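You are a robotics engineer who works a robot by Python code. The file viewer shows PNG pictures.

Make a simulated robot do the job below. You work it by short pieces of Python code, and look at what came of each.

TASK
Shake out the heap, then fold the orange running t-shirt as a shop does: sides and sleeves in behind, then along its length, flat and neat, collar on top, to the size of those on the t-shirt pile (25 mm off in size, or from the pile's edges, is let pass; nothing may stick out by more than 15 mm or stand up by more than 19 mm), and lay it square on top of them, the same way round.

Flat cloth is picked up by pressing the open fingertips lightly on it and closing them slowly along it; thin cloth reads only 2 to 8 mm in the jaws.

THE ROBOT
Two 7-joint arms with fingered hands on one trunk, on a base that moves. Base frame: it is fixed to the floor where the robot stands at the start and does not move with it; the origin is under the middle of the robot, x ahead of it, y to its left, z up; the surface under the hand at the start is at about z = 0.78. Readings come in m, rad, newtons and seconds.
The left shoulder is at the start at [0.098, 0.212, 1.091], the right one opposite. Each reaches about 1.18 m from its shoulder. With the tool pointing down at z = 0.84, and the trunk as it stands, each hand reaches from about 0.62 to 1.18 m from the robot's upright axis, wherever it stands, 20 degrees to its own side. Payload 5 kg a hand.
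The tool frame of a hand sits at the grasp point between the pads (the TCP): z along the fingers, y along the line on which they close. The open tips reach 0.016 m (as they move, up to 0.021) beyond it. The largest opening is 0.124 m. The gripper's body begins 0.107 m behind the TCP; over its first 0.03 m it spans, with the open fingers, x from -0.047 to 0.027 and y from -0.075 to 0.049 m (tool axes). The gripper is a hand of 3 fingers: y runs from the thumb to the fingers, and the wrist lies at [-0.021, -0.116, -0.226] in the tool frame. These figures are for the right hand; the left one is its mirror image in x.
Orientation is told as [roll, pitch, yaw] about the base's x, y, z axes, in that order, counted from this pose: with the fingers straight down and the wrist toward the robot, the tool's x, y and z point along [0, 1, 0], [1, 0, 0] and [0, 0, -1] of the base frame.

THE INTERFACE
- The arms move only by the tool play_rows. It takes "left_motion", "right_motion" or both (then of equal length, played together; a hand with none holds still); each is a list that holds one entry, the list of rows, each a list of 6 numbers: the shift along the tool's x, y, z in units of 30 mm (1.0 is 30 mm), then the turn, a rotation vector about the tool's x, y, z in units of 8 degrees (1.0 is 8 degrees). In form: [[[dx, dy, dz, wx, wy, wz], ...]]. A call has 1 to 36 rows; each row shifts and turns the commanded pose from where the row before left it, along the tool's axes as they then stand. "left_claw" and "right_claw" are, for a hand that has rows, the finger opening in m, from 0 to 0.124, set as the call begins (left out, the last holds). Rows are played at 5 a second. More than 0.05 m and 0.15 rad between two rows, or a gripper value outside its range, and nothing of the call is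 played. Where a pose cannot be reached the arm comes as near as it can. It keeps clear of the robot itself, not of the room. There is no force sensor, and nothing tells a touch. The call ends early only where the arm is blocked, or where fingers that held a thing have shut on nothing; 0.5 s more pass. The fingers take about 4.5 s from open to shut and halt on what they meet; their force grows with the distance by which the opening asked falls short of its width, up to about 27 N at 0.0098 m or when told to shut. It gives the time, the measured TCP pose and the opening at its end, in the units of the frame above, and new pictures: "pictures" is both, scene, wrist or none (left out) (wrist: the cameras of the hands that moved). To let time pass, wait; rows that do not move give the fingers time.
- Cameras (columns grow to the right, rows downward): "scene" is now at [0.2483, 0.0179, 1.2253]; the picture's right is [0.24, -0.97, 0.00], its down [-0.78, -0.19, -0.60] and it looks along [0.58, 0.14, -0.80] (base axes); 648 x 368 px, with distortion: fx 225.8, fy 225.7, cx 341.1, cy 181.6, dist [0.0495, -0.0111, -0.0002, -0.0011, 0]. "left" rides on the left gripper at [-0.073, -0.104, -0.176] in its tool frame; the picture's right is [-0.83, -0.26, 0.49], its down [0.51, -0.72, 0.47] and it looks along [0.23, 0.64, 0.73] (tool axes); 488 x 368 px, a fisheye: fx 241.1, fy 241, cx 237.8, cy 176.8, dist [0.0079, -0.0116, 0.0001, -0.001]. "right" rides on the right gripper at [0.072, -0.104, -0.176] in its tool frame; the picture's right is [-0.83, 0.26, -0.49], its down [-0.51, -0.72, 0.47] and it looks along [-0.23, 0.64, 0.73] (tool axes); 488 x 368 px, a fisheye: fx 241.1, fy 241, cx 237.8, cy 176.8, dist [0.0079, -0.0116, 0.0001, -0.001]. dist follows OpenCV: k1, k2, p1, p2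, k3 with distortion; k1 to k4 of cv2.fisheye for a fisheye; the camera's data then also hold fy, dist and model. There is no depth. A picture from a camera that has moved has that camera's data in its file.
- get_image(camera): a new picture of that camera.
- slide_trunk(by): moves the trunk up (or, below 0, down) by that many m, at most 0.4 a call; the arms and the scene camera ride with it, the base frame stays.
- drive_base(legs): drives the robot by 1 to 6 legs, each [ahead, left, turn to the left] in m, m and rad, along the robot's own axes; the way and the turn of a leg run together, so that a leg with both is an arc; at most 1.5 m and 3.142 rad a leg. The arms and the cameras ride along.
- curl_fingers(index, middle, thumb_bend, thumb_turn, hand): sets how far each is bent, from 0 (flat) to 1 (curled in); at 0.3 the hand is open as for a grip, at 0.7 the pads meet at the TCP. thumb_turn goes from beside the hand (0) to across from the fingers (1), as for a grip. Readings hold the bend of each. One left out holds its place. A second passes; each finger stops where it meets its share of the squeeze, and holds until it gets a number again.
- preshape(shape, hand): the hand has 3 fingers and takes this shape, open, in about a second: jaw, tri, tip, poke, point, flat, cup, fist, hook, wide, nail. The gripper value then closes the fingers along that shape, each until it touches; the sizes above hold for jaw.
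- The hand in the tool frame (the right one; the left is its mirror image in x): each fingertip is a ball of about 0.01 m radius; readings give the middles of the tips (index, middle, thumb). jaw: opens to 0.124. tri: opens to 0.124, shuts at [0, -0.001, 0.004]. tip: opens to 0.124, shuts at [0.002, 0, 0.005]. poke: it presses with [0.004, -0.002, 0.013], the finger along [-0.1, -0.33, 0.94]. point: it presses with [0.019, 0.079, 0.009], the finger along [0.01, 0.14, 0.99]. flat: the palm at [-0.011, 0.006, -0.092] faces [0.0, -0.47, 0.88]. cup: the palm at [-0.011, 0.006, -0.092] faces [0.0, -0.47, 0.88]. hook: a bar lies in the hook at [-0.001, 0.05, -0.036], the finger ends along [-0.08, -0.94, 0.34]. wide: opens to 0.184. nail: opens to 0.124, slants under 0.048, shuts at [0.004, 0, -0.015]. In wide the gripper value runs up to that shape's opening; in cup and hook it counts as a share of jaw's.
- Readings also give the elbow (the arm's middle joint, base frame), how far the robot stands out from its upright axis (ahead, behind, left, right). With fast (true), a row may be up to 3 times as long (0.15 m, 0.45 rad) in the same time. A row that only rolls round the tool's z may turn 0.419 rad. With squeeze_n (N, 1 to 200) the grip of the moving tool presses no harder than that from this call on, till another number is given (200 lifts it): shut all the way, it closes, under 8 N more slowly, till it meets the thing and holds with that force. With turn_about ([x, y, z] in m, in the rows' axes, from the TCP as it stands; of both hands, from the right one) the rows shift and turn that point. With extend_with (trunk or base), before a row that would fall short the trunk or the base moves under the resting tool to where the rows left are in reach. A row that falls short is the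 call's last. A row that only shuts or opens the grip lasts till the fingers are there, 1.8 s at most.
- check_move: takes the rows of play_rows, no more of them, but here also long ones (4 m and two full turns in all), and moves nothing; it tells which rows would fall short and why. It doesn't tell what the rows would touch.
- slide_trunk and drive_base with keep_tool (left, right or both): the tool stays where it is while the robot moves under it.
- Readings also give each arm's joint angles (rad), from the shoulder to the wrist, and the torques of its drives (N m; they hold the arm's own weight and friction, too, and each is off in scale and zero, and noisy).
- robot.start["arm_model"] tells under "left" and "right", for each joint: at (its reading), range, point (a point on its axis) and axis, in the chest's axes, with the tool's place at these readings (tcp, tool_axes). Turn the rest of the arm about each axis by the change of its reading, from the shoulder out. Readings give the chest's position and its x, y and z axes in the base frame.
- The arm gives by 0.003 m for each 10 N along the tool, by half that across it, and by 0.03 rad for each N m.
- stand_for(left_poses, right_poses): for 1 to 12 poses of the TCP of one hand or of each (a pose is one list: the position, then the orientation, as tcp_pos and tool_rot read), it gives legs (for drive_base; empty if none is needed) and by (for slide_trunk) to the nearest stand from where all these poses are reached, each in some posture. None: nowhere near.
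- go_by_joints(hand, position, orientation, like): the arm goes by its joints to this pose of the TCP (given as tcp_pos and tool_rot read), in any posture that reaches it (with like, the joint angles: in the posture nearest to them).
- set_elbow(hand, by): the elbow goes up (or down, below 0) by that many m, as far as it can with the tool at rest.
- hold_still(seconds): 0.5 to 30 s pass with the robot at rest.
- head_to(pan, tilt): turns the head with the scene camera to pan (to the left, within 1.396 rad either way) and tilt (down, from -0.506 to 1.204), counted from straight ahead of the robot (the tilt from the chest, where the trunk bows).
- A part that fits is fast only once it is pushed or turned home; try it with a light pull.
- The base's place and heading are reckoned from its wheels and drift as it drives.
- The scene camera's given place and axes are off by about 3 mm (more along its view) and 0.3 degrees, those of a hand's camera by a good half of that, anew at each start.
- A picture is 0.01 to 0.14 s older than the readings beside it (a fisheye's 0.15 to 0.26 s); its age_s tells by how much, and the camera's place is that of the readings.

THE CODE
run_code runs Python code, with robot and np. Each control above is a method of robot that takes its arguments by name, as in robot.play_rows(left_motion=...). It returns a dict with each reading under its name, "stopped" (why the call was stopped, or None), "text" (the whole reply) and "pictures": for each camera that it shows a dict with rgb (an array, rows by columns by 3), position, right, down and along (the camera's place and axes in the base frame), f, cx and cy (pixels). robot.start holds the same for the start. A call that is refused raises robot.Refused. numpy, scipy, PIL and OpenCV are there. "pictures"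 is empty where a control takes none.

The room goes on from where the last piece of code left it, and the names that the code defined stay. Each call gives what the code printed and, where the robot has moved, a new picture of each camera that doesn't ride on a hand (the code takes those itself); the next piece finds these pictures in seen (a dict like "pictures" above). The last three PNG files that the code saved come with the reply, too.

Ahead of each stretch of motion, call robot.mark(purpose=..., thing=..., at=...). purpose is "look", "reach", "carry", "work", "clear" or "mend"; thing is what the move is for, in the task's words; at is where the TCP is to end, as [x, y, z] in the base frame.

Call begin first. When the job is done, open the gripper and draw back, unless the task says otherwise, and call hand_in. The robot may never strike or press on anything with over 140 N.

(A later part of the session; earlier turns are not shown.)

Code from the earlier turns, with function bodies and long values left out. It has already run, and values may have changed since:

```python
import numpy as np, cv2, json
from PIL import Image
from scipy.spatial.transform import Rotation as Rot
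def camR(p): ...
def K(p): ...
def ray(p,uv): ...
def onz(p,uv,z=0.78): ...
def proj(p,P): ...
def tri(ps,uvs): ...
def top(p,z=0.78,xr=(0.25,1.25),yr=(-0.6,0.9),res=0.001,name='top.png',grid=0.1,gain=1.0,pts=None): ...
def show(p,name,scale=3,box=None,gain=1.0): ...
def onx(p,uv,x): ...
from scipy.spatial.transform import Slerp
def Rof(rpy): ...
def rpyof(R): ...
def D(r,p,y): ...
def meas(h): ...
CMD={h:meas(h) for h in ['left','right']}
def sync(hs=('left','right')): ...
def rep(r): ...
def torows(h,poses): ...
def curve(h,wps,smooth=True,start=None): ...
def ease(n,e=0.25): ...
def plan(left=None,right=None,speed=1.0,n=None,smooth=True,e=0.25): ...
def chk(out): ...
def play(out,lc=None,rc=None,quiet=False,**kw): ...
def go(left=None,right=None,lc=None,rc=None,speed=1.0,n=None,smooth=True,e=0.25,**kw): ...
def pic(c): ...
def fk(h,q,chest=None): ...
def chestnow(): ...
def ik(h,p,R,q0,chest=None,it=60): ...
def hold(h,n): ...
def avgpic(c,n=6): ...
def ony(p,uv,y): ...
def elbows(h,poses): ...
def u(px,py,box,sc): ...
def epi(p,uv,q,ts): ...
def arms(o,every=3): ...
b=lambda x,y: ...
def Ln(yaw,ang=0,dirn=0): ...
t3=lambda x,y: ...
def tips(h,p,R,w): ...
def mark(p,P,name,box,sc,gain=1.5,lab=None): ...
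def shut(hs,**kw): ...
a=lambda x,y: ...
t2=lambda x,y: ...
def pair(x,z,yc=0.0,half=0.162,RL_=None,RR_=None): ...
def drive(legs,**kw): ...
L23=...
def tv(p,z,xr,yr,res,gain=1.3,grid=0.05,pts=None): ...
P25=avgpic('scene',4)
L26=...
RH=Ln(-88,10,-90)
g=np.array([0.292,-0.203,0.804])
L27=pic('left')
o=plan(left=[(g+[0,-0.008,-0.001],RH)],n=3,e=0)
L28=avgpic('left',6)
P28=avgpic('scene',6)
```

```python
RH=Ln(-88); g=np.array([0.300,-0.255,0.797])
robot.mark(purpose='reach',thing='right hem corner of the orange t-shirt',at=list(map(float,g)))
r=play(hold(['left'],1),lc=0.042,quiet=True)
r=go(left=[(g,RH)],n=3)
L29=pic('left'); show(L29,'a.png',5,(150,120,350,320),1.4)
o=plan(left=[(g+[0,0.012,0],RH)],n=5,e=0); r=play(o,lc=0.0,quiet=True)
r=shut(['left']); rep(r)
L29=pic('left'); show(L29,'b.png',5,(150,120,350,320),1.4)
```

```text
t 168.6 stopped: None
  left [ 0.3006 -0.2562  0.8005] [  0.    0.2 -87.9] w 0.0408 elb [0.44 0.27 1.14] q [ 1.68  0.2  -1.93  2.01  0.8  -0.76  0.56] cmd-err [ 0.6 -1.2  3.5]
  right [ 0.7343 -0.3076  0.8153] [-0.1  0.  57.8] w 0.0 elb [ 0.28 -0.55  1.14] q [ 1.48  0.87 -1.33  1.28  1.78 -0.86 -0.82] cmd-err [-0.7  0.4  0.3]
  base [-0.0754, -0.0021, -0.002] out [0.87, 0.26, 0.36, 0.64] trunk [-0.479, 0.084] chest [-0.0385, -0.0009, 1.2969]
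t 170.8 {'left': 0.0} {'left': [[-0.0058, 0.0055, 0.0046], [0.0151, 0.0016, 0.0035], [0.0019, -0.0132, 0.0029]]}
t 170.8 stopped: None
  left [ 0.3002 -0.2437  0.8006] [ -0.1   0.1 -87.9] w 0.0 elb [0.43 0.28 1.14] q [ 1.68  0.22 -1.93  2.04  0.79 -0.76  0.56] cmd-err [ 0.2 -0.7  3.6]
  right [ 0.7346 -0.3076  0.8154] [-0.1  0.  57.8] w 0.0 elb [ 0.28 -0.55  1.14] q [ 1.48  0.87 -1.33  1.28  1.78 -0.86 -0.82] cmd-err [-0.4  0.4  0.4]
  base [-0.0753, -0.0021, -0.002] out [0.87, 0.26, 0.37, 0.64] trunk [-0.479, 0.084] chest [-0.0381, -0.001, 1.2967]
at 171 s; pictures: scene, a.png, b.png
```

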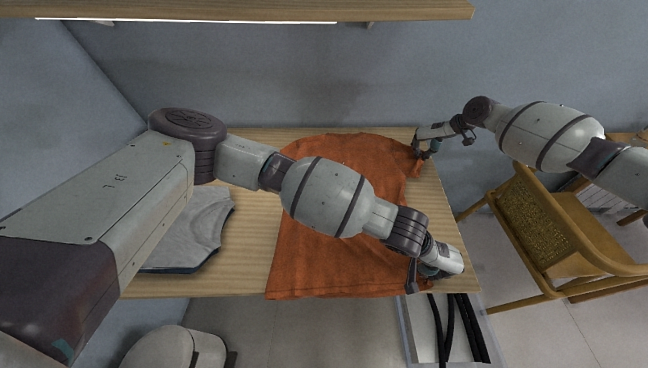

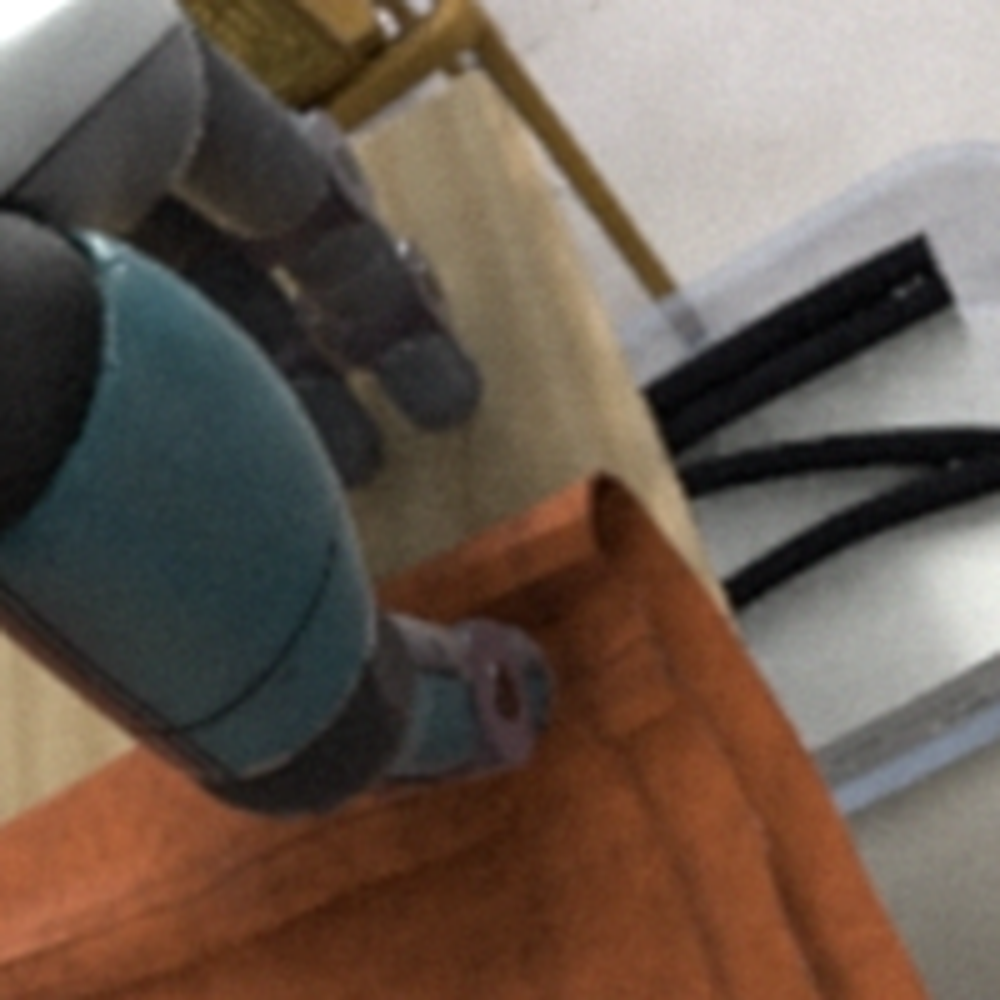

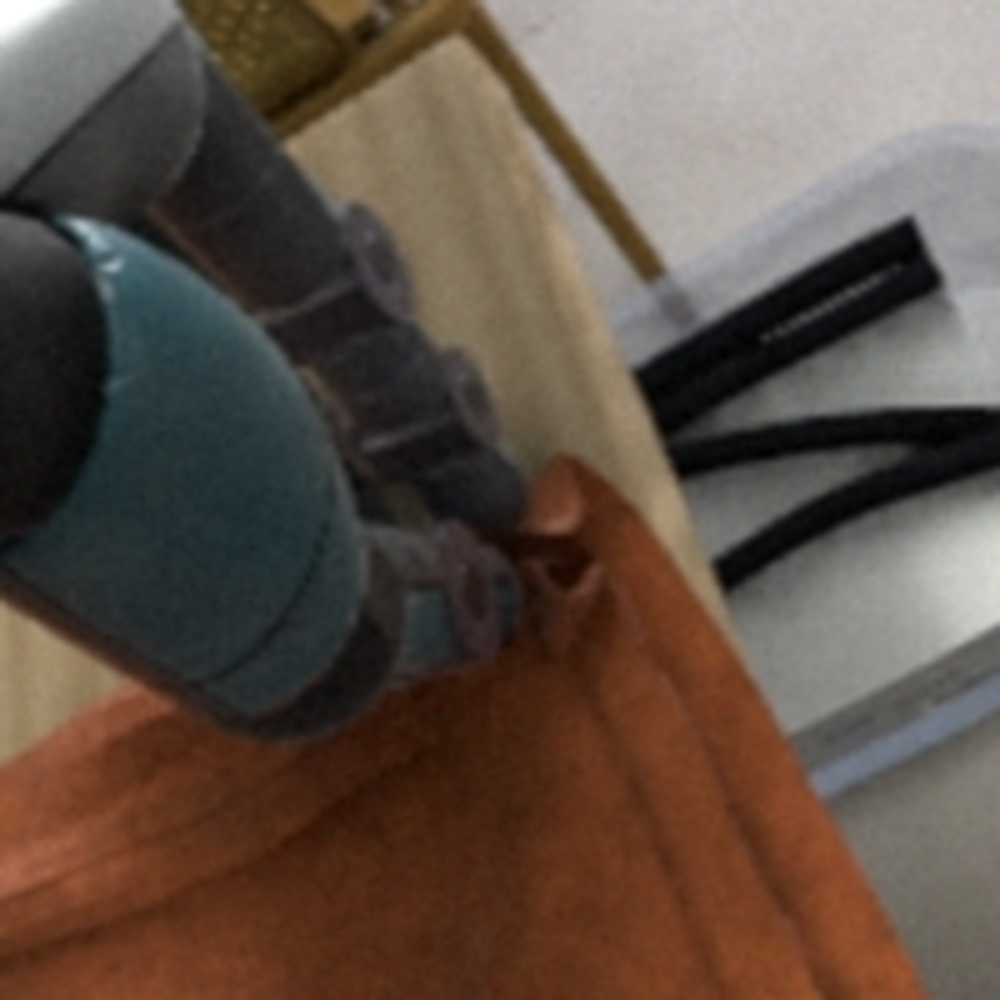

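```python
def arc(h,end,H,Rend,n,Rmid=None):
    p0,R0=CMD[h]; end=np.array(end,float); t=ease(n,0.2); ph=t*np.pi
    s=(1-np.cos(ph))/2; P=p0+np.outer(s,end-p0); P[:,2]+=H*np.sin(ph)
    Rs=Slerp([0,1],Rot.from_matrix([R0,Rend]))(t).as_matrix()
    return list(zip(P,Rs))
o={'left':arc('left',(0.297,-0.100,0.807),0.052,Ln(-88,18,-90),20),'right':arc('right',(0.729,-0.016,0.810),0.11,Ln(105,10,-40),20)}
c=chk(o); arms(o,5)
if 'every row' in c['text']:
    robot.mark(purpose='work',thing='right side and sleeve of the orange t-shirt',at=[0.729,-0.016,0.81])
    r=play(o)
    P30=avgpic('scene',4);L30=avgpic('left',3);R30=avgpic('right',3)
    xr,yr=(0.2,0.97),(-0.3,0.1)
    Image.fromarray(np.hstack([tv(p,0.79,xr,yr,0.0007,1.4) for p in (P30,L30,R30)])).save('a.png')
    show(L30,'b.png',2.5,None,1.3); show(R30,'c.png',2.5,None,1.3)
```

```text
CHECK 20 rows: every row is in reach
left fingertips at the last pose, as now bent (base frame): [[0.293, -0.107, 0.803], [0.313, -0.103, 0.803], [0.3, -0.089, 0.8]]
right fingertips at the last pose, as now bent (base frame): [[0.723, -0.007, 0.803], [0.744, -0.006, 0.806], [0.734, -0.025, 0.808]]
 0 | l tcp[ 0.3  -0.24  0.8 ] wr[ 0.32 -0.12  1.03] el[0.43 0.29 1.14] e0.000 | r tcp[ 0.73 -0.31  0.82] wr[ 0.69 -0.42  1.05] el[ 0.28 -0.56  1.14] e0.000 gap 0.37
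 5 | l tcp[ 0.3  -0.22  0.84] wr[ 0.32 -0.08  1.05] el[0.42 0.34 1.16] e0.000 | r tcp[ 0.73 -0.26  0.9 ] wr[ 0.71 -0.36  1.13] el[ 0.31 -0.54  1.17] e0.000 gap 0.39
10 | l tcp[ 0.3  -0.16  0.85] wr[ 0.32 -0.    1.06] el[0.39 0.42 1.16] e0.000 | r tcp[ 0.73 -0.13  0.92] wr[ 0.73 -0.23  1.15] el[ 0.36 -0.48  1.18] e0.000 gap 0.41
15 | l tcp[ 0.3  -0.11  0.83] wr[0.31 0.06 1.02] el[0.35 0.48 1.15] e0.000 | r tcp[ 0.73 -0.03  0.86] wr[ 0.74 -0.12  1.1 ] el[ 0.4  -0.4   1.15] e0.000 gap 0.41
19 | l tcp[ 0.3  -0.1   0.81] wr[0.31 0.08 0.99] el[0.33 0.5  1.13] e0.000 | r tcp[ 0.73 -0.02  0.81] wr[ 0.75 -0.1   1.05] el[ 0.41 -0.37  1.13] e0.000 gap 0.40
t 175.4 stopped: None
  left [ 0.2986 -0.1004  0.8073] [ -0.6 -17.8 -87.9] w 0.0 elb [0.33 0.5  1.13] q [ 1.58  0.71 -1.97  2.23  0.59 -0.34  0.4 ] cmd-err [ 1.6 -0.4  0.3]
  right [ 0.7285 -0.0157  0.8098] [ -5.7   8.3 104.4] w 0.0 elb [ 0.41 -0.37  1.13] q [ 1.59  0.4  -1.44  1.14  1.7  -1.13 -1.25] cmd-err [-0.5  0.3 -0.2]
  base [-0.0753, -0.0021, -0.002] out [0.89, 0.26, 0.59, 0.45] trunk [-0.479, 0.084] chest [-0.0379, -0.0015, 1.2978]
at 175 s; pictures: scene, a.png, b.png, c.png
```

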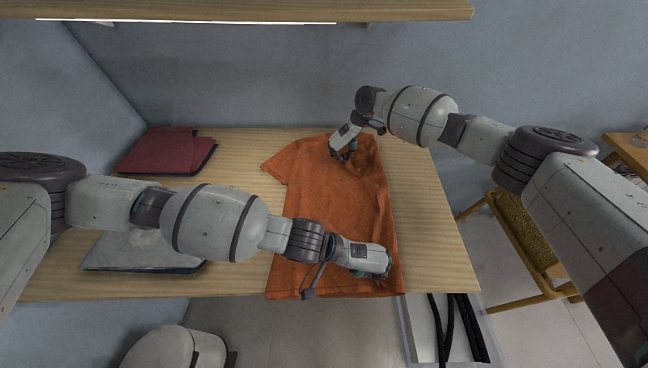

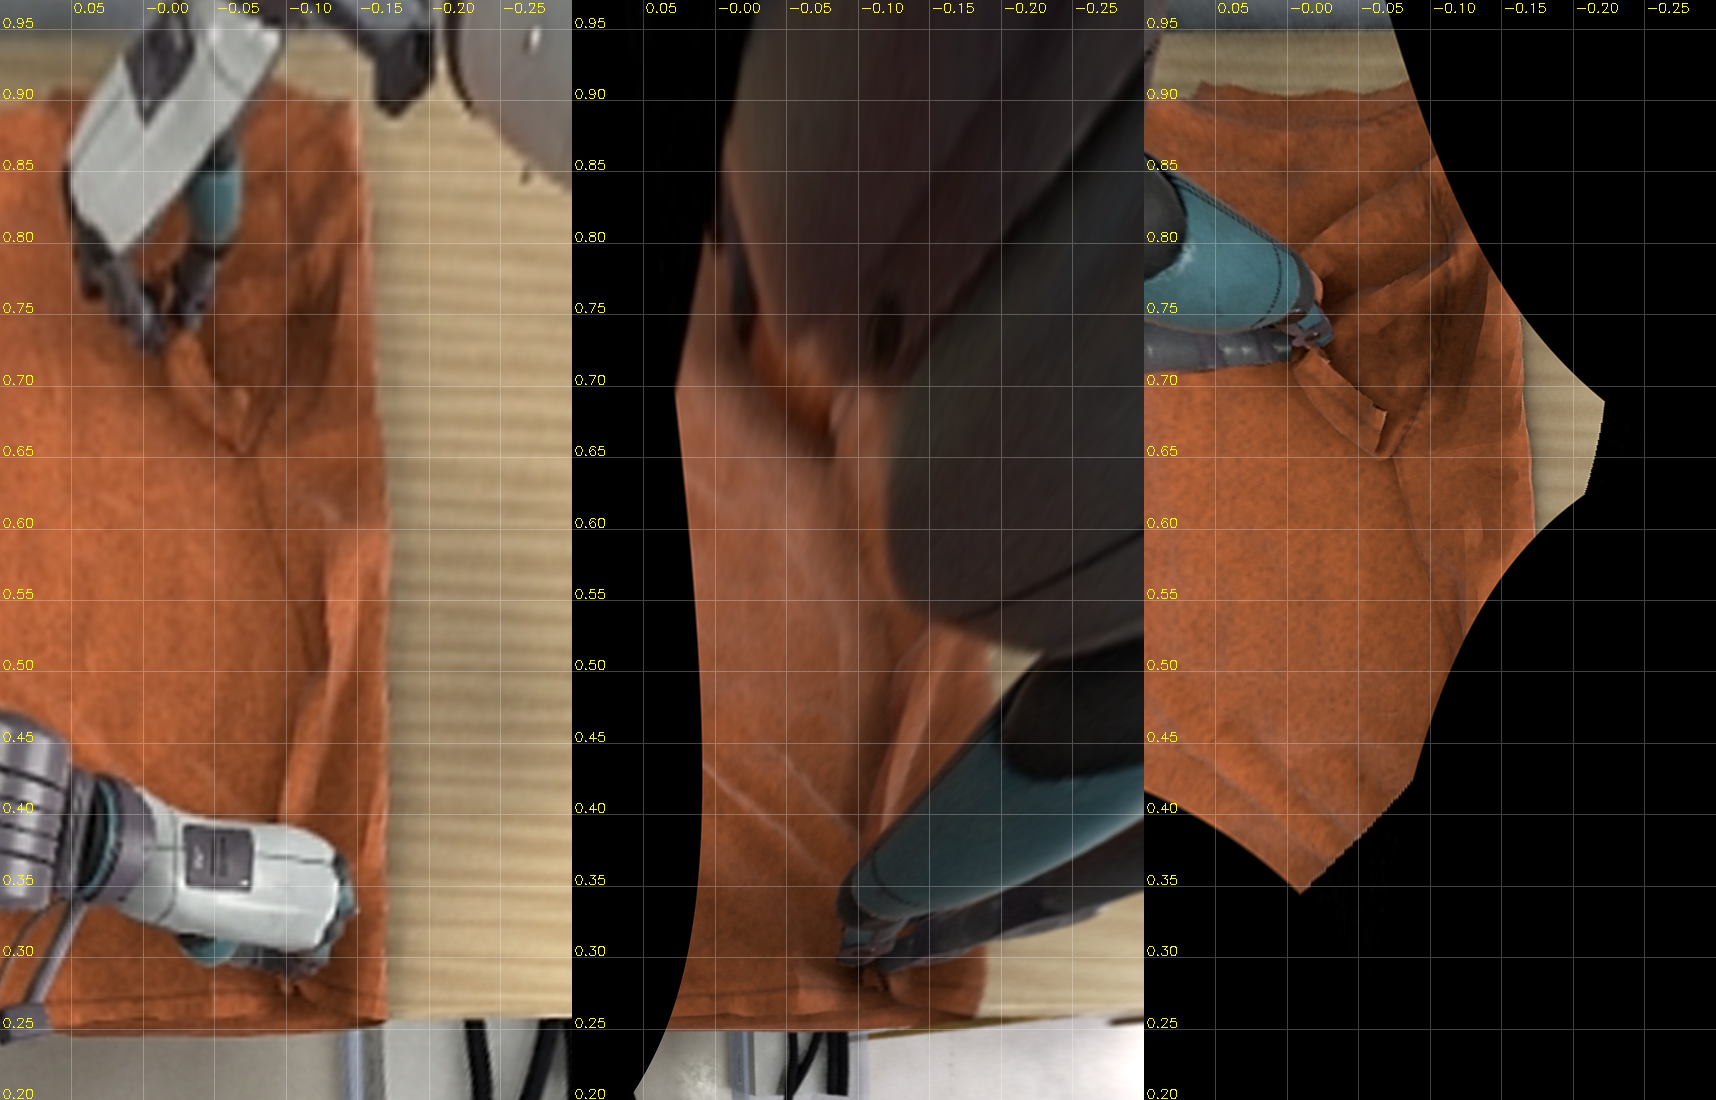

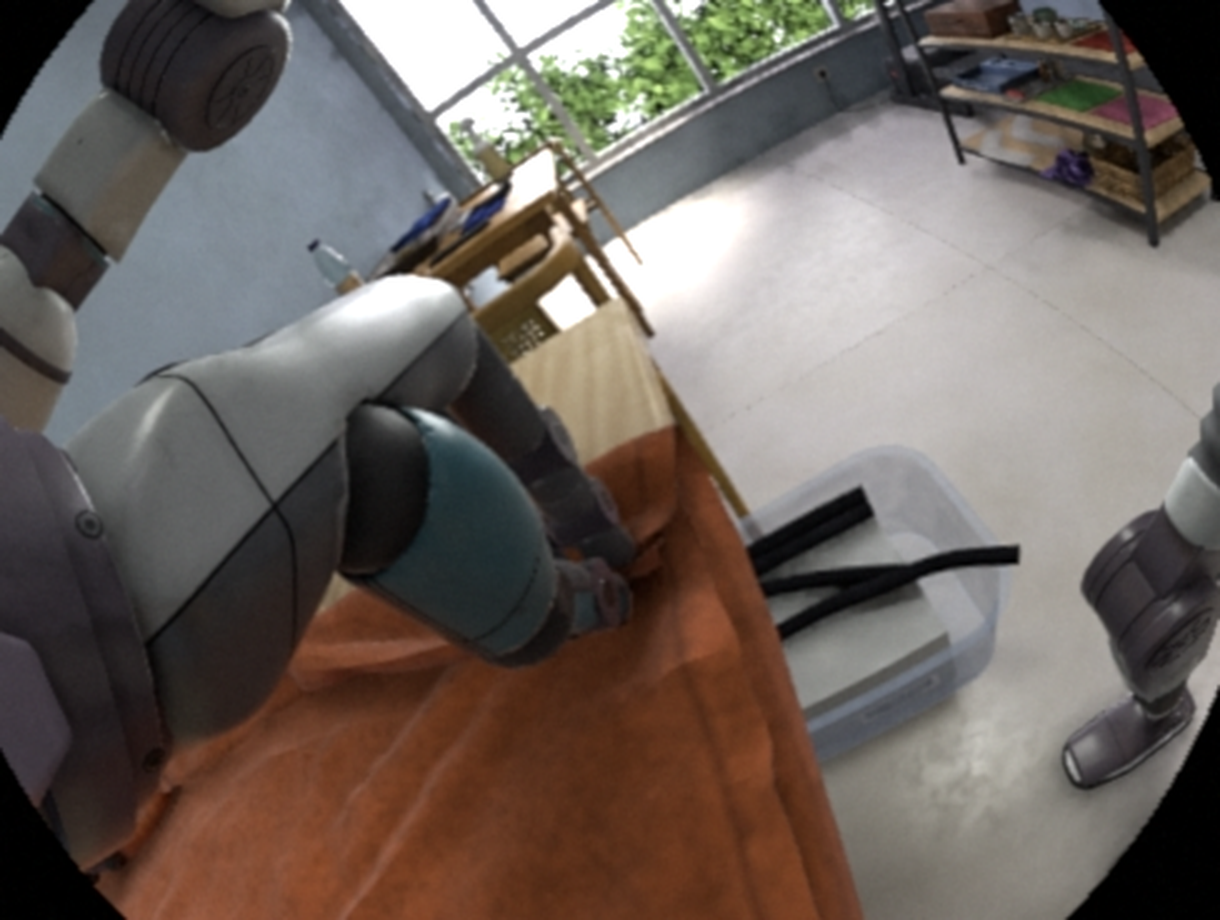

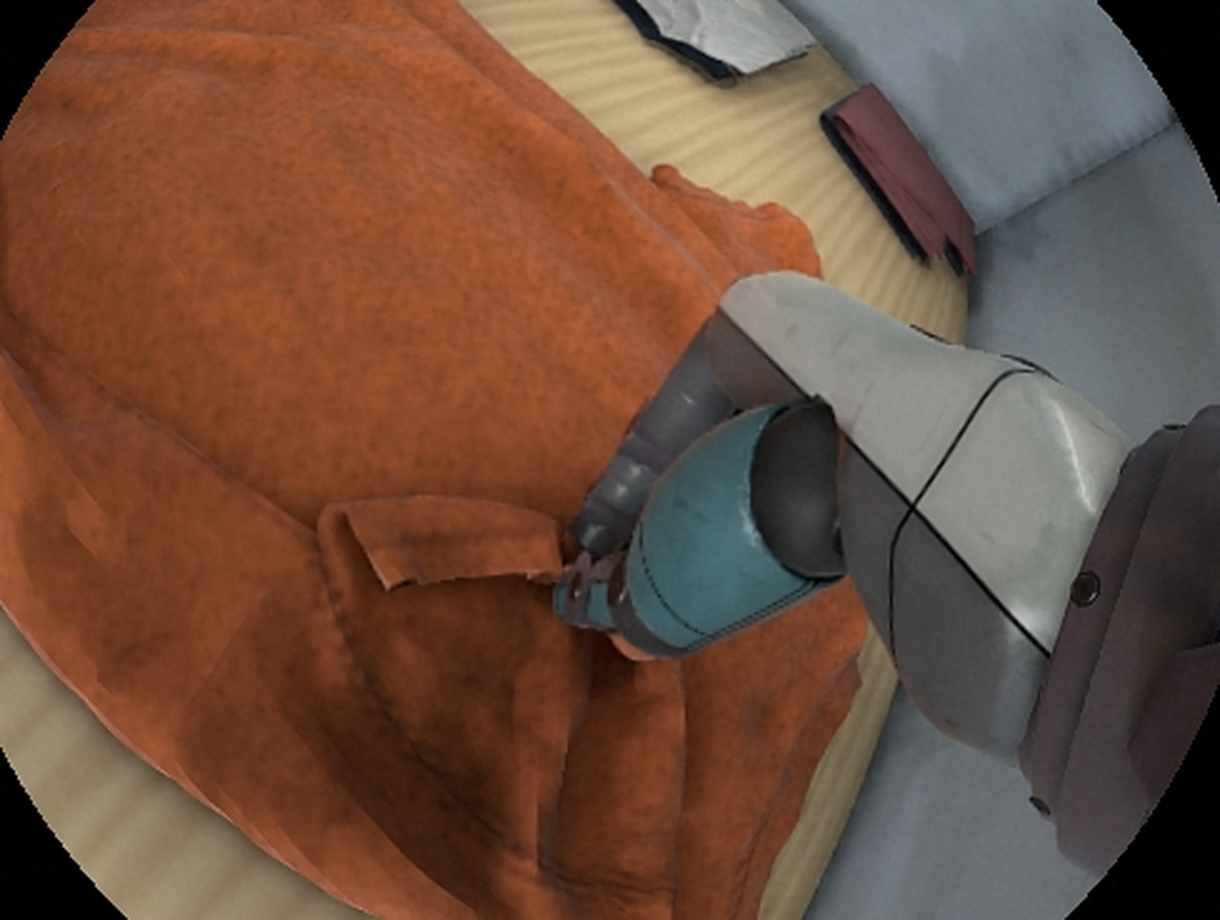

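```python
robot.mark(purpose='clear',thing='right side and sleeve of the orange t-shirt',at=[0.71,0.03,0.85])
r=play(hold(['left','right'],1),lc=0.022,rc=0.022,quiet=True)
o=plan(left=[((0.297,-0.062,0.809),None),((0.30,-0.04,0.85),None)],right=[((0.703,0.022,0.811),None),((0.69,0.04,0.855),None)],n=8)
r=play(o,quiet=True)
o=plan(left=[((0.40,0.15,0.93),Ln(-75,15,-70)),((0.69,0.31,0.90),Ln(-58,8,-10))],right=[((0.55,-0.15,0.94),Ln(95,12,30)),((0.36,-0.27,0.95),Ln(88,15,80))],speed=0.9)
c=chk(o); arms(o,3)
```

```text
CHECK 18 rows: every row is in reach
left fingertips at the last pose, as now bent (base frame): [[0.694, 0.288, 0.895], [0.715, 0.3, 0.898], [0.679, 0.329, 0.893]]
right fingertips at the last pose, as now bent (base frame): [[0.353, -0.248, 0.951], [0.377, -0.248, 0.952], [0.36, -0.29, 0.941]]
 0 | l tcp[ 0.3  -0.03  0.86] wr[0.32 0.15 1.04] el[0.31 0.56 1.22] e0.000 | r tcp[0.69 0.03 0.86] wr[ 0.7  -0.05  1.1 ] el[ 0.41 -0.38  1.15] e0.000 gap 0.38
 3 | l tcp[0.34 0.05 0.9 ] wr[0.33 0.23 1.08] el[0.26 0.6  1.32] e0.000 | r tcp[ 0.65 -0.03  0.89] wr[ 0.66 -0.13  1.13] el[ 0.37 -0.46  1.16] e0.000 gap 0.33
 6 | l tcp[0.39 0.14 0.93] wr[0.37 0.31 1.12] el[0.17 0.65 1.33] e0.000 | r tcp[ 0.6  -0.1   0.93] wr[ 0.6  -0.22  1.15] el[ 0.3  -0.55  1.17] e0.000 gap 0.32
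 9 | l tcp[0.46 0.2  0.93] wr[0.42 0.36 1.13] el[0.15 0.66 1.32] e0.000 | r tcp[ 0.54 -0.16  0.94] wr[ 0.53 -0.3   1.15] el[ 0.22 -0.62  1.18] e0.000 gap 0.38
12 | l tcp[0.55 0.26 0.92] wr[0.5  0.4  1.13] el[0.18 0.64 1.33] e0.000 | r tcp[ 0.46 -0.22  0.95] wr[ 0.46 -0.37  1.15] el[ 0.13 -0.66  1.21] e0.000 gap 0.49
15 | l tcp[0.66 0.3  0.91] wr[0.59 0.42 1.12] el[0.24 0.61 1.32] e0.000 | r tcp[ 0.39 -0.26  0.95] wr[ 0.39 -0.42  1.14] el[ 0.05 -0.69  1.25] e0.000 gap 0.62
17 | l tcp[0.69 0.31 0.9 ] wr[0.62 0.42 1.11] el[0.26 0.6  1.32] e0.000 | r tcp[ 0.36 -0.27  0.95] wr[ 0.37 -0.44  1.14] el[ 0.03 -0.69  1.27] e0.000 gap 0.67
at 179 s; pictures: scene
```

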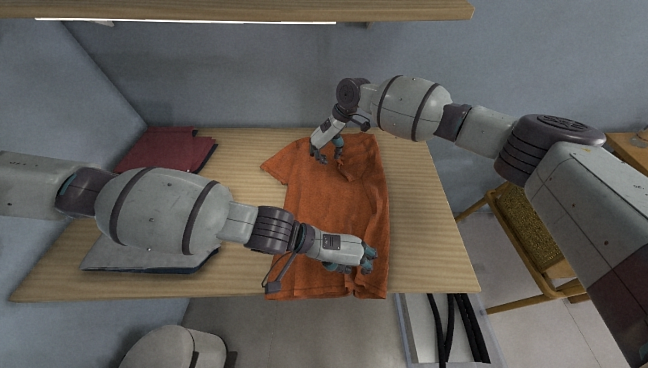

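```python
o=plan(left=[((0.40,0.15,0.93),Ln(-75,15,-70)),((0.69,0.29,0.87),Ln(-55,5,-10))],speed=0.9)
c=chk(o); arms(o,4)
if 'every row' in c['text']:
    robot.mark(purpose='reach',thing='left sleeve of the orange t-shirt',at=[0.69,0.29,0.87])
    r=play(o,lc=0.045)
    P31=avgpic('scene',6);L31=avgpic('left',3);R31=avgpic('right',3)
    top(P31,z=0.787,xr=(0.18,1.0),yr=(-0.32,0.42),res=0.0007,gain=1.5,name='a.png')
    show(L31,'b.png',2.5,None,1.3); show(R31,'c.png',2.5,None,1.3)
```

```text
CHECK 18 rows: every row is in reach
left fingertips at the last pose, as now bent (base frame): [[0.695, 0.268, 0.865], [0.715, 0.281, 0.867], [0.678, 0.308, 0.864]]
 0 | l tcp[ 0.3  -0.03  0.86] wr[0.32 0.15 1.04] el[0.31 0.56 1.22] e0.000 | r tcp[0.69 0.04 0.85] wr[ 0.71 -0.04  1.1 ] el[ 0.41 -0.36  1.15] e0.000 gap 0.39
 4 | l tcp[0.35 0.08 0.91] wr[0.34 0.26 1.1 ] el[0.24 0.61 1.36] e0.000 | r tcp[0.69 0.04 0.85] wr[ 0.71 -0.04  1.1 ] el[ 0.41 -0.36  1.15] e0.000 gap 0.35
 8 | l tcp[0.43 0.18 0.93] wr[0.4  0.34 1.12] el[0.16 0.65 1.32] e0.000 | r tcp[0.69 0.04 0.85] wr[ 0.71 -0.04  1.1 ] el[ 0.41 -0.36  1.15] e0.000 gap 0.30
12 | l tcp[0.55 0.25 0.91] wr[0.5  0.39 1.12] el[0.2  0.64 1.33] e0.000 | r tcp[0.69 0.04 0.85] wr[ 0.71 -0.04  1.1 ] el[ 0.41 -0.36  1.15] e0.000 gap 0.26
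16 | l tcp[0.68 0.29 0.88] wr[0.61 0.4  1.09] el[0.28 0.59 1.32] e0.000 | r tcp[0.69 0.04 0.85] wr[ 0.71 -0.04  1.1 ] el[ 0.41 -0.36  1.15] e0.000 gap 0.25
17 | l tcp[0.69 0.29 0.87] wr[0.62 0.4  1.09] el[0.28 0.58 1.31] e0.000 | r tcp[0.69 0.04 0.85] wr[ 0.71 -0.04  1.1 ] el[ 0.41 -0.36  1.15] e0.000 gap 0.25
t 183.3 stopped: None
  left [0.6918 0.2902 0.8702] [  3.6  -3.7 -55. ] w 0.0438 elb [0.27 0.59 1.29] q [ 2.01  0.98 -2.08  1.58  2.04 -0.46 -0.73] cmd-err [1.8 0.2 0.2]
  right [0.6904 0.0403 0.8548] [ -5.7   8.4 104.4] w 0.0222 elb [ 0.41 -0.36  1.15] q [ 1.64  0.39 -1.46  1.31  1.66 -1.12 -1.06] cmd-err [ 0.4  0.3 -0.2]
  base [-0.0754, -0.002, -0.002] out [0.85, 0.26, 0.68, 0.45] trunk [-0.479, 0.084] chest [-0.0377, -0.0012, 1.2967]
at 183 s; pictures: scene, a.png, b.png, c.png
```

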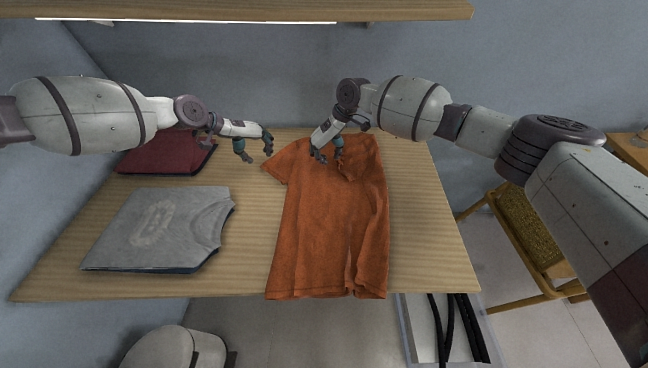

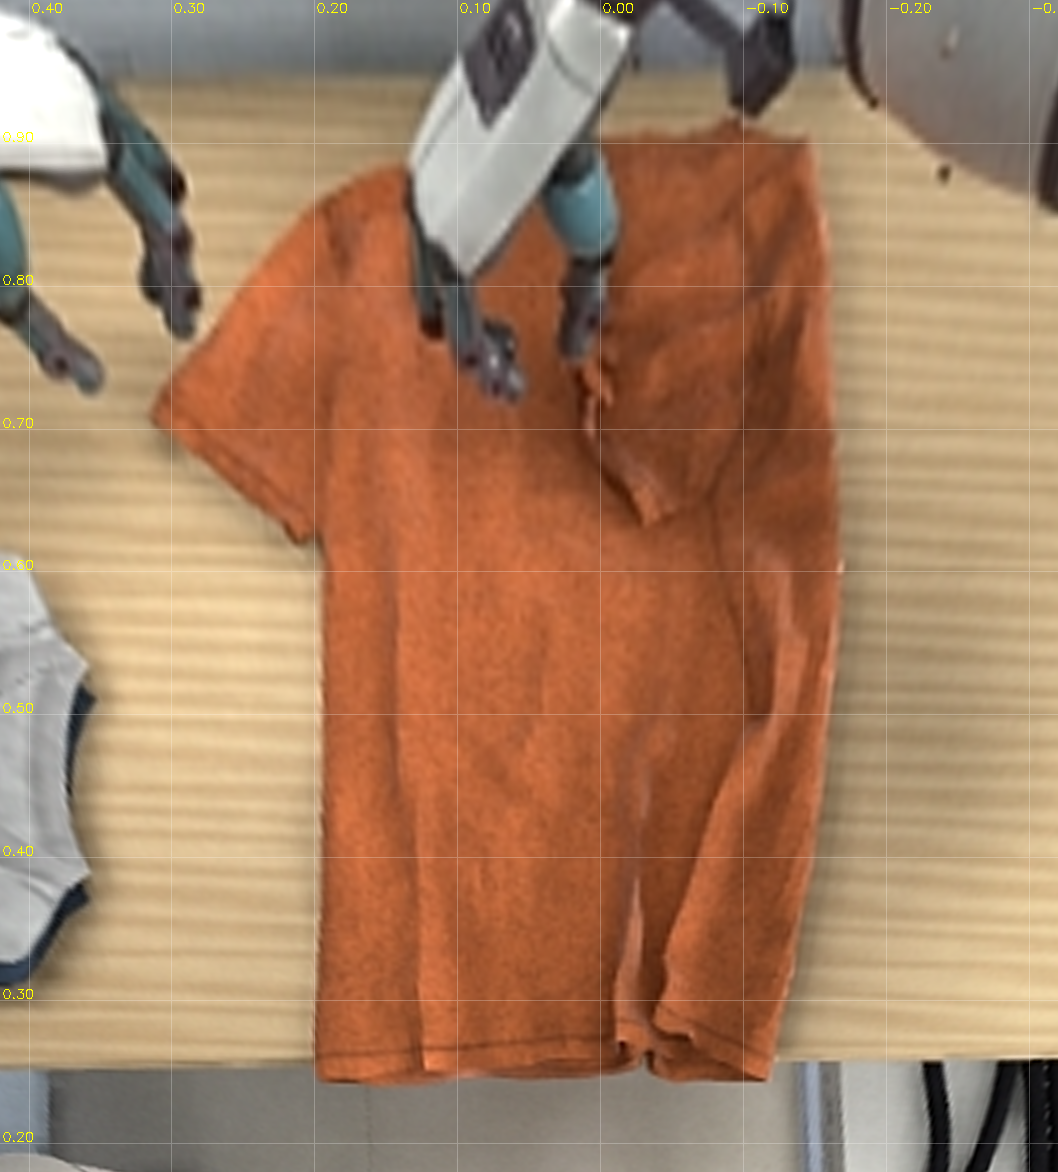

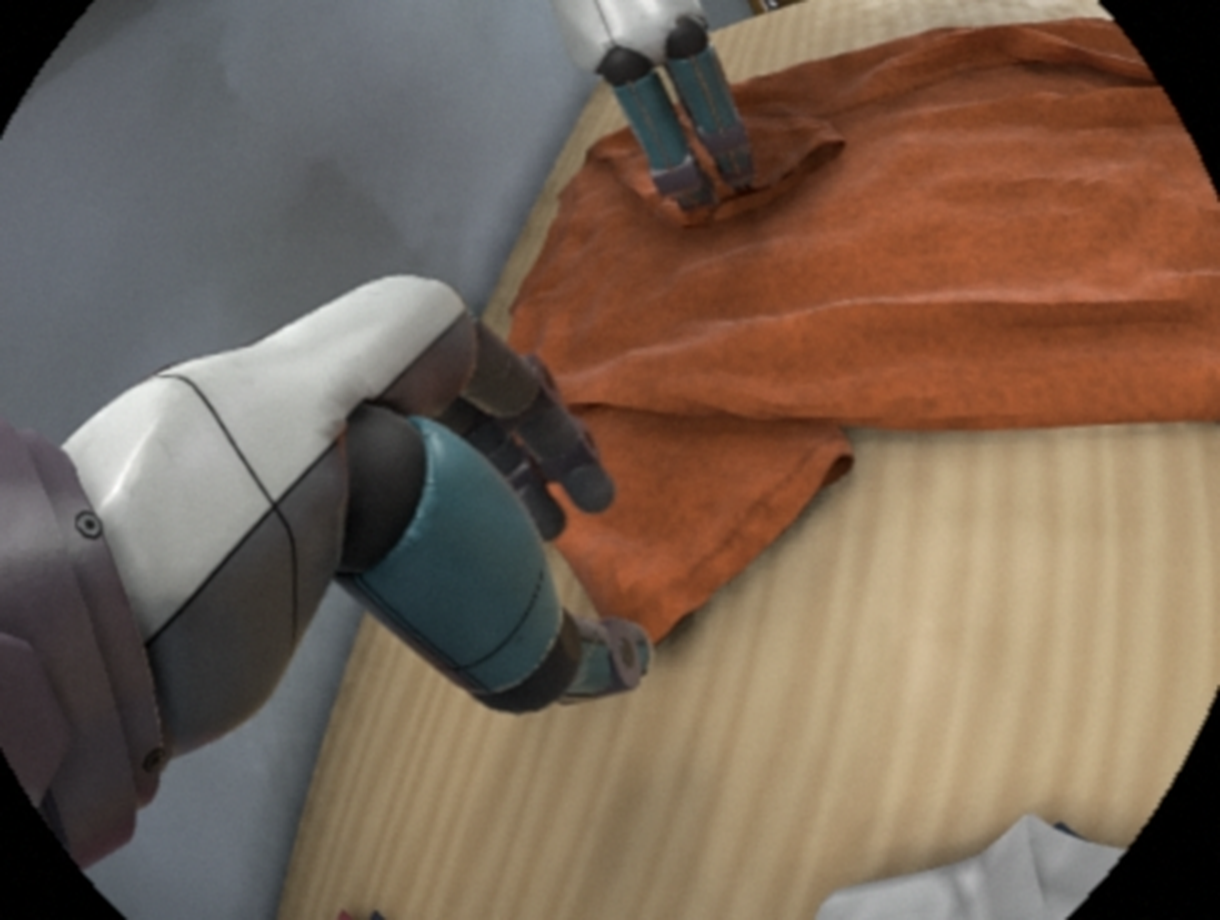

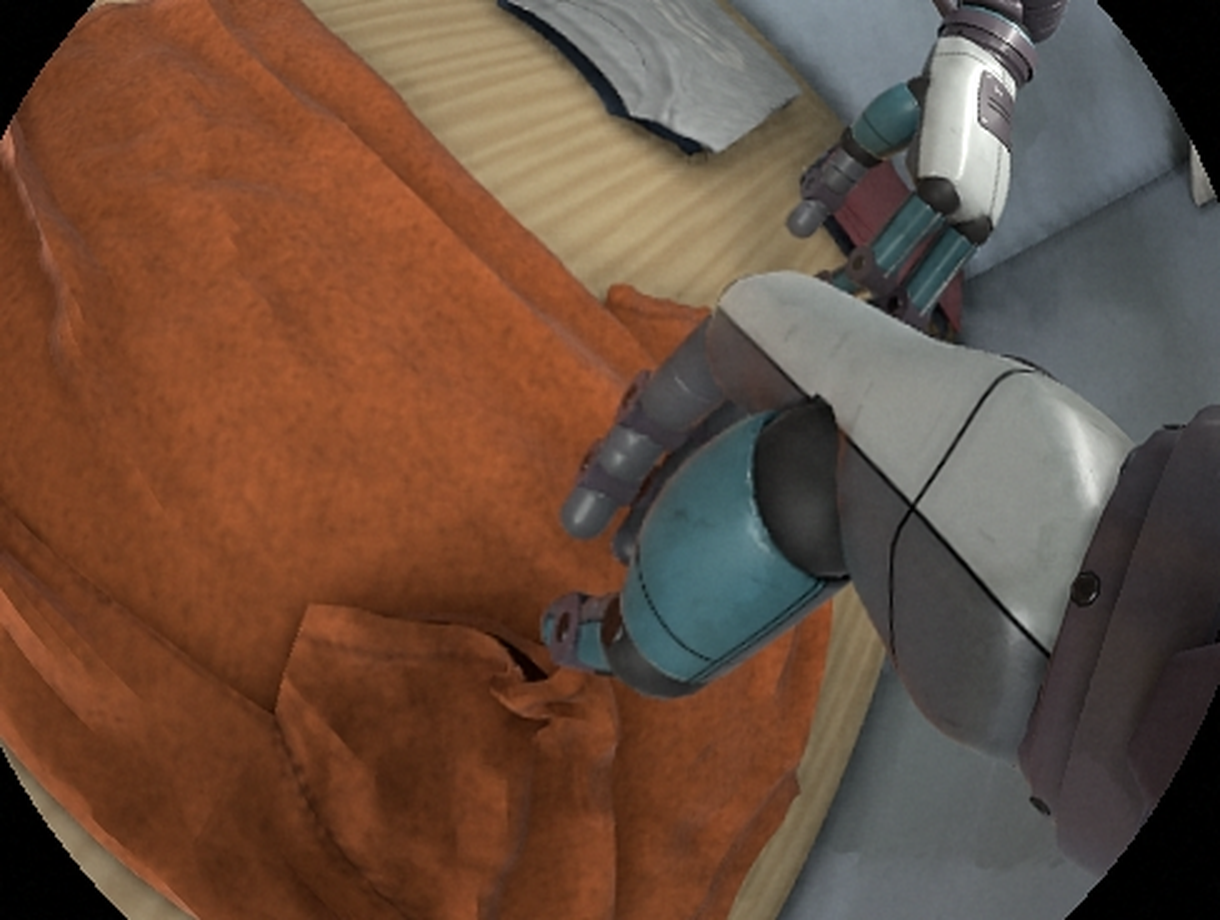

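```python
Image.fromarray(tv(L31,0.787,(0.55,0.9),(0.1,0.38),0.0004,1.4)).save('b.png')
RS=Ln(-45); gl=np.array([0.702,0.283,0.7975]); RP=Ln(90,5,90); gr=np.array([0.292,-0.088,0.803])
o=plan(left=[(gl+[0,0,0.03],RS),(gl+[0,0,0.012],RS)],right=[((0.50,-0.05,0.89),Ln(97,5,0)),((0.31,-0.088,0.86),RP),(gr+[0,0,0.02],RP)],speed=0.8)
c=chk(o); arms(o,4)
if 'every row' in c['text']:
    robot.mark(purpose='mend',thing='right fold of the orange t-shirt',at=list(map(float,gr)))
    r=play(o,lc=0.042,rc=0.008,quiet=True)
    r=go(left=[(gl,RS)],right=[(gr,RP)],n=3)
    R32=pic('right'); show(R32,'c.png',2.5,None,1.3); L32=pic('left'); show(L32,'a.png',4,(130,100,380,330),1.4)
```

```text
CHECK 17 rows: every row is in reach
left fingertips at the last pose, as now bent (base frame): [[0.719, 0.254, 0.804], [0.737, 0.272, 0.804], [0.679, 0.306, 0.805]]
right fingertips at the last pose, as now bent (base frame): [[0.284, -0.066, 0.82], [0.308, -0.066, 0.82], [0.292, -0.109, 0.817]]
 0 | l tcp[0.69 0.29 0.87] wr[0.62 0.4  1.09] el[0.28 0.59 1.29] e0.000 | r tcp[0.68 0.03 0.86] wr[ 0.7  -0.05  1.1 ] el[ 0.41 -0.38  1.15] e0.000 gap 0.26
 4 | l tcp[0.7  0.29 0.86] wr[0.63 0.39 1.08] el[0.29 0.58 1.29] e0.000 | r tcp[ 0.59 -0.02  0.88] wr[ 0.6  -0.12  1.12] el[ 0.35 -0.48  1.15] e0.000 gap 0.32
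 8 | l tcp[0.7  0.28 0.84] wr[0.63 0.39 1.07] el[0.3  0.57 1.29] e0.000 | r tcp[ 0.47 -0.06  0.89] wr[ 0.49 -0.17  1.12] el[ 0.28 -0.56  1.16] e0.000 gap 0.41
12 | l tcp[0.7  0.28 0.83] wr[0.64 0.38 1.05] el[0.31 0.56 1.29] e0.000 | r tcp[ 0.34 -0.09  0.87] wr[ 0.36 -0.22  1.09] el[ 0.2  -0.62  1.16] e0.000 gap 0.52
16 | l tcp[0.7  0.28 0.81] wr[0.64 0.38 1.04] el[0.31 0.56 1.28] e0.000 | r tcp[ 0.29 -0.09  0.82] wr[ 0.31 -0.22  1.04] el[ 0.17 -0.63  1.14] e0.000 gap 0.55
t 188.2 stopped: None
  left [0.7035 0.2825 0.8005] [  0.   -0.6 -44.7] w 0.043 elb [0.31 0.56 1.26] q [ 1.93  0.89 -2.12  1.49  1.91 -0.37 -0.44] cmd-err [ 1.5 -0.5  3. ]
  right [ 0.2918 -0.0877  0.8031] [-0.1 -4.8 90.1] w 0.0093 elb [ 0.17 -0.62  1.13] q [ 1.27  1.1  -1.56  2.33  1.21 -0.67 -0.44] cmd-err [-0.2  0.3  0.1]
  base [-0.0753, -0.0021, -0.002] out [0.85, 0.26, 0.65, 0.7] trunk [-0.479, 0.084] chest [-0.0388, -0.0015, 1.2975]
at 188 s; pictures: scene, b.png, c.png, a.png
```

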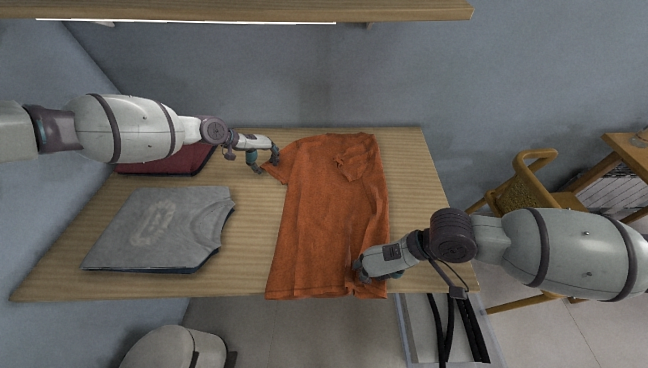

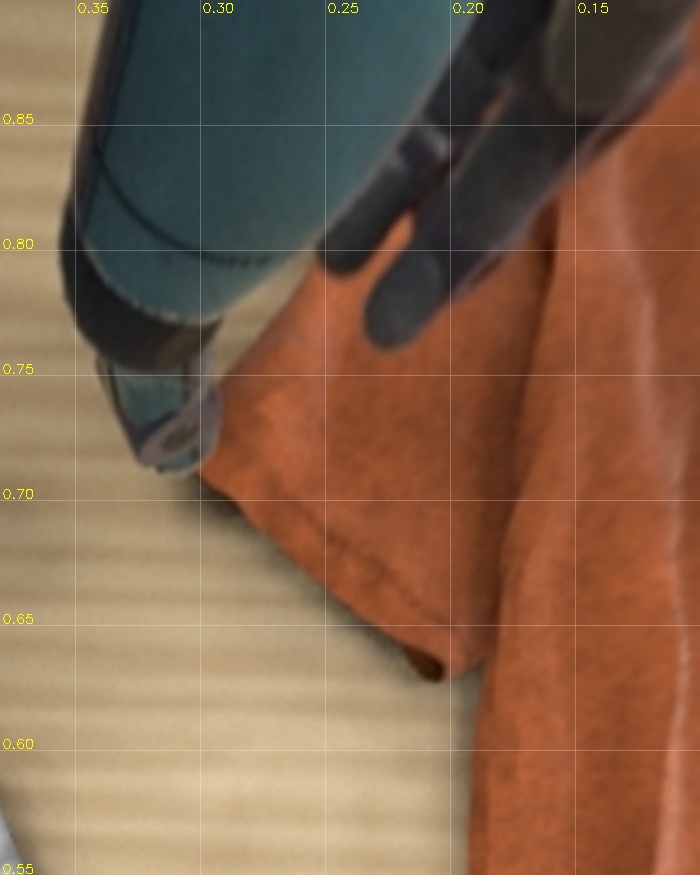

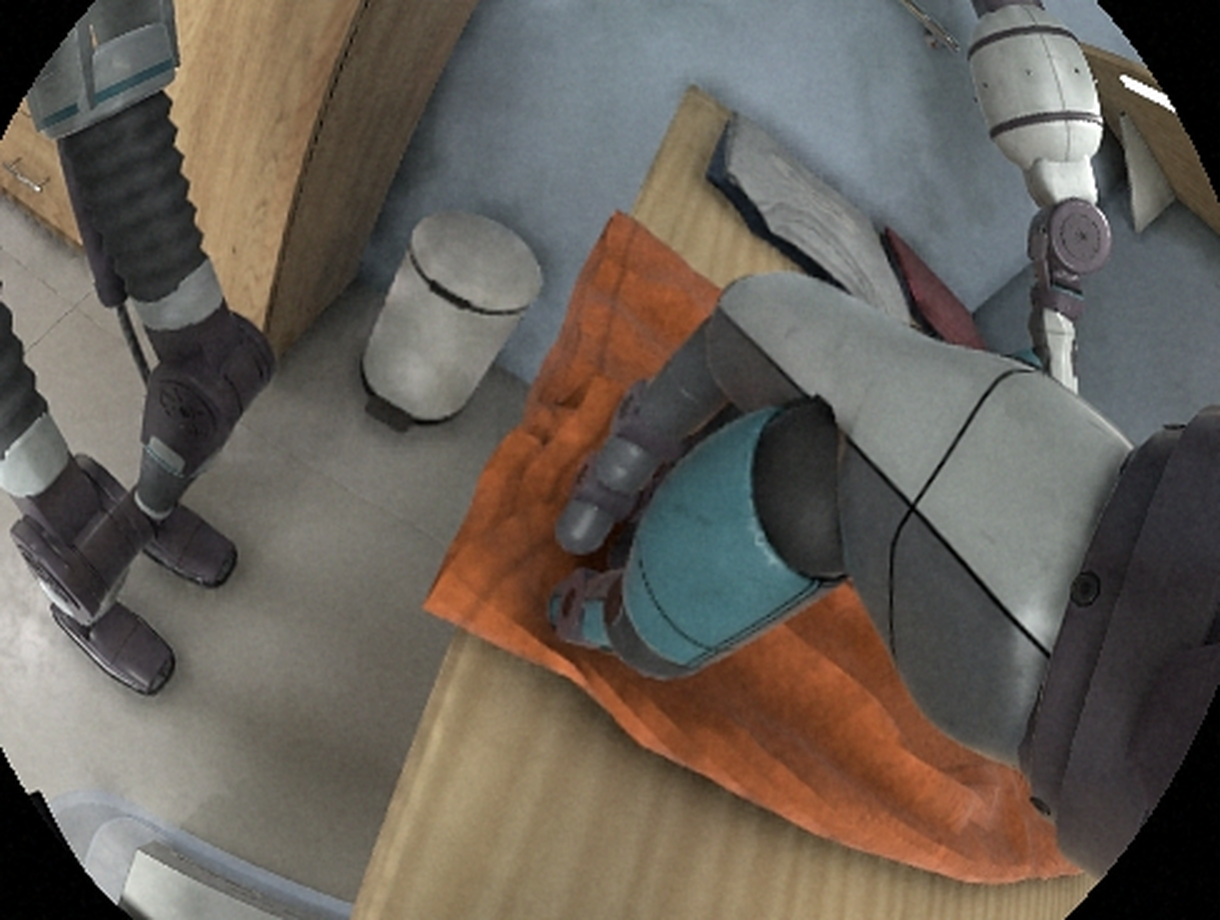

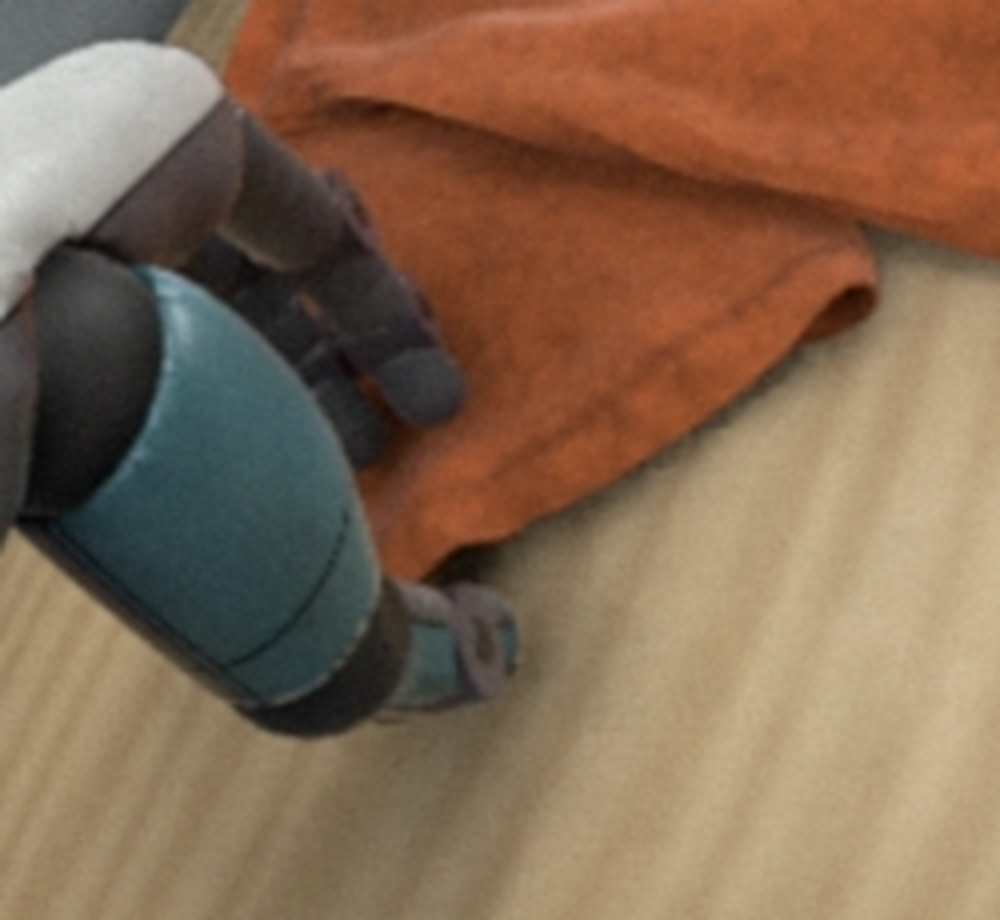

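```python
robot.mark(purpose='mend',thing='right fold of the orange t-shirt',at=[0.295,-0.139,0.80])
o=plan(left=[(gl+[0.004,-0.004,0.001],RS)],right=[((0.292,-0.089,0.7995),RP),((0.296,-0.139,0.7995),RP)],n=9,smooth=False,e=0)
r=play(o,lc=0.0)
r=shut(['left'])
robot.mark(purpose='work',thing='left sleeve of the orange t-shirt',at=[0.728,0.305,0.815])
r=go(left=[((0.712,0.288,0.816),Ln(-50)),((0.728,0.305,0.815),Ln(-58))],right=[((0.296,-0.139,0.85),RP)],n=6)
P33=avgpic('scene',5); top(P33,z=0.787,xr=(0.18,1.0),yr=(-0.32,0.42),res=0.0007,gain=1.5,name='a.png')
L33=pic('left');R33=pic('right'); show(L33,'b.png',2.5,None,1.3); show(R33,'c.png',2.5,None,1.3)
```

```text
t 190.5 stopped: None
  left [0.7075 0.2782 0.8016] [  0.1  -0.6 -44.7] w 0.0 elb [0.31 0.56 1.26] q [ 1.93  0.88 -2.12  1.48  1.91 -0.37 -0.43] cmd-err [ 1.5 -0.8  3.1]
  right [ 0.2957 -0.1377  0.8001] [-0.1 -4.9 90. ] w 0.0069 elb [ 0.13 -0.65  1.16] q [ 1.27  1.21 -1.56  2.31  1.38 -0.63 -0.65] cmd-err [-0.3  1.3  0.6]
  base [-0.0753, -0.0021, -0.002] out [0.84, 0.26, 0.65, 0.73] trunk [-0.479, 0.084] chest [-0.0388, -0.0016, 1.2974]
t 191.2 {'left': 0.0} {'left': [[-0.0051, 0.0087, 0.0062], [0.0155, 0.0049, 0.0049], [0.0011, -0.0087, 0.0046]]}
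t 192.9 stopped: None
  left [0.7288 0.3048 0.8148] [  0.    0.1 -58.1] w 0.0 elb [0.31 0.56 1.23] q [ 1.8   0.88 -1.87  1.31  2.14 -0.65 -0.93] cmd-err [ 0.8 -0.2 -0.2]
  right [ 0.2965 -0.1383  0.8499] [ 0.  -4.9 90. ] w 0.0086 elb [ 0.13 -0.66  1.18] q [ 1.32  1.25 -1.51  2.38  1.43 -0.7  -0.61] cmd-err [ 0.5  0.7 -0.1]
  base [-0.0753, -0.0021, -0.002] out [0.86, 0.26, 0.64, 0.73] trunk [-0.479, 0.084] chest [-0.0376, -0.0014, 1.2973]
at 194 s; pictures: scene, a.png, b.png, c.png
```

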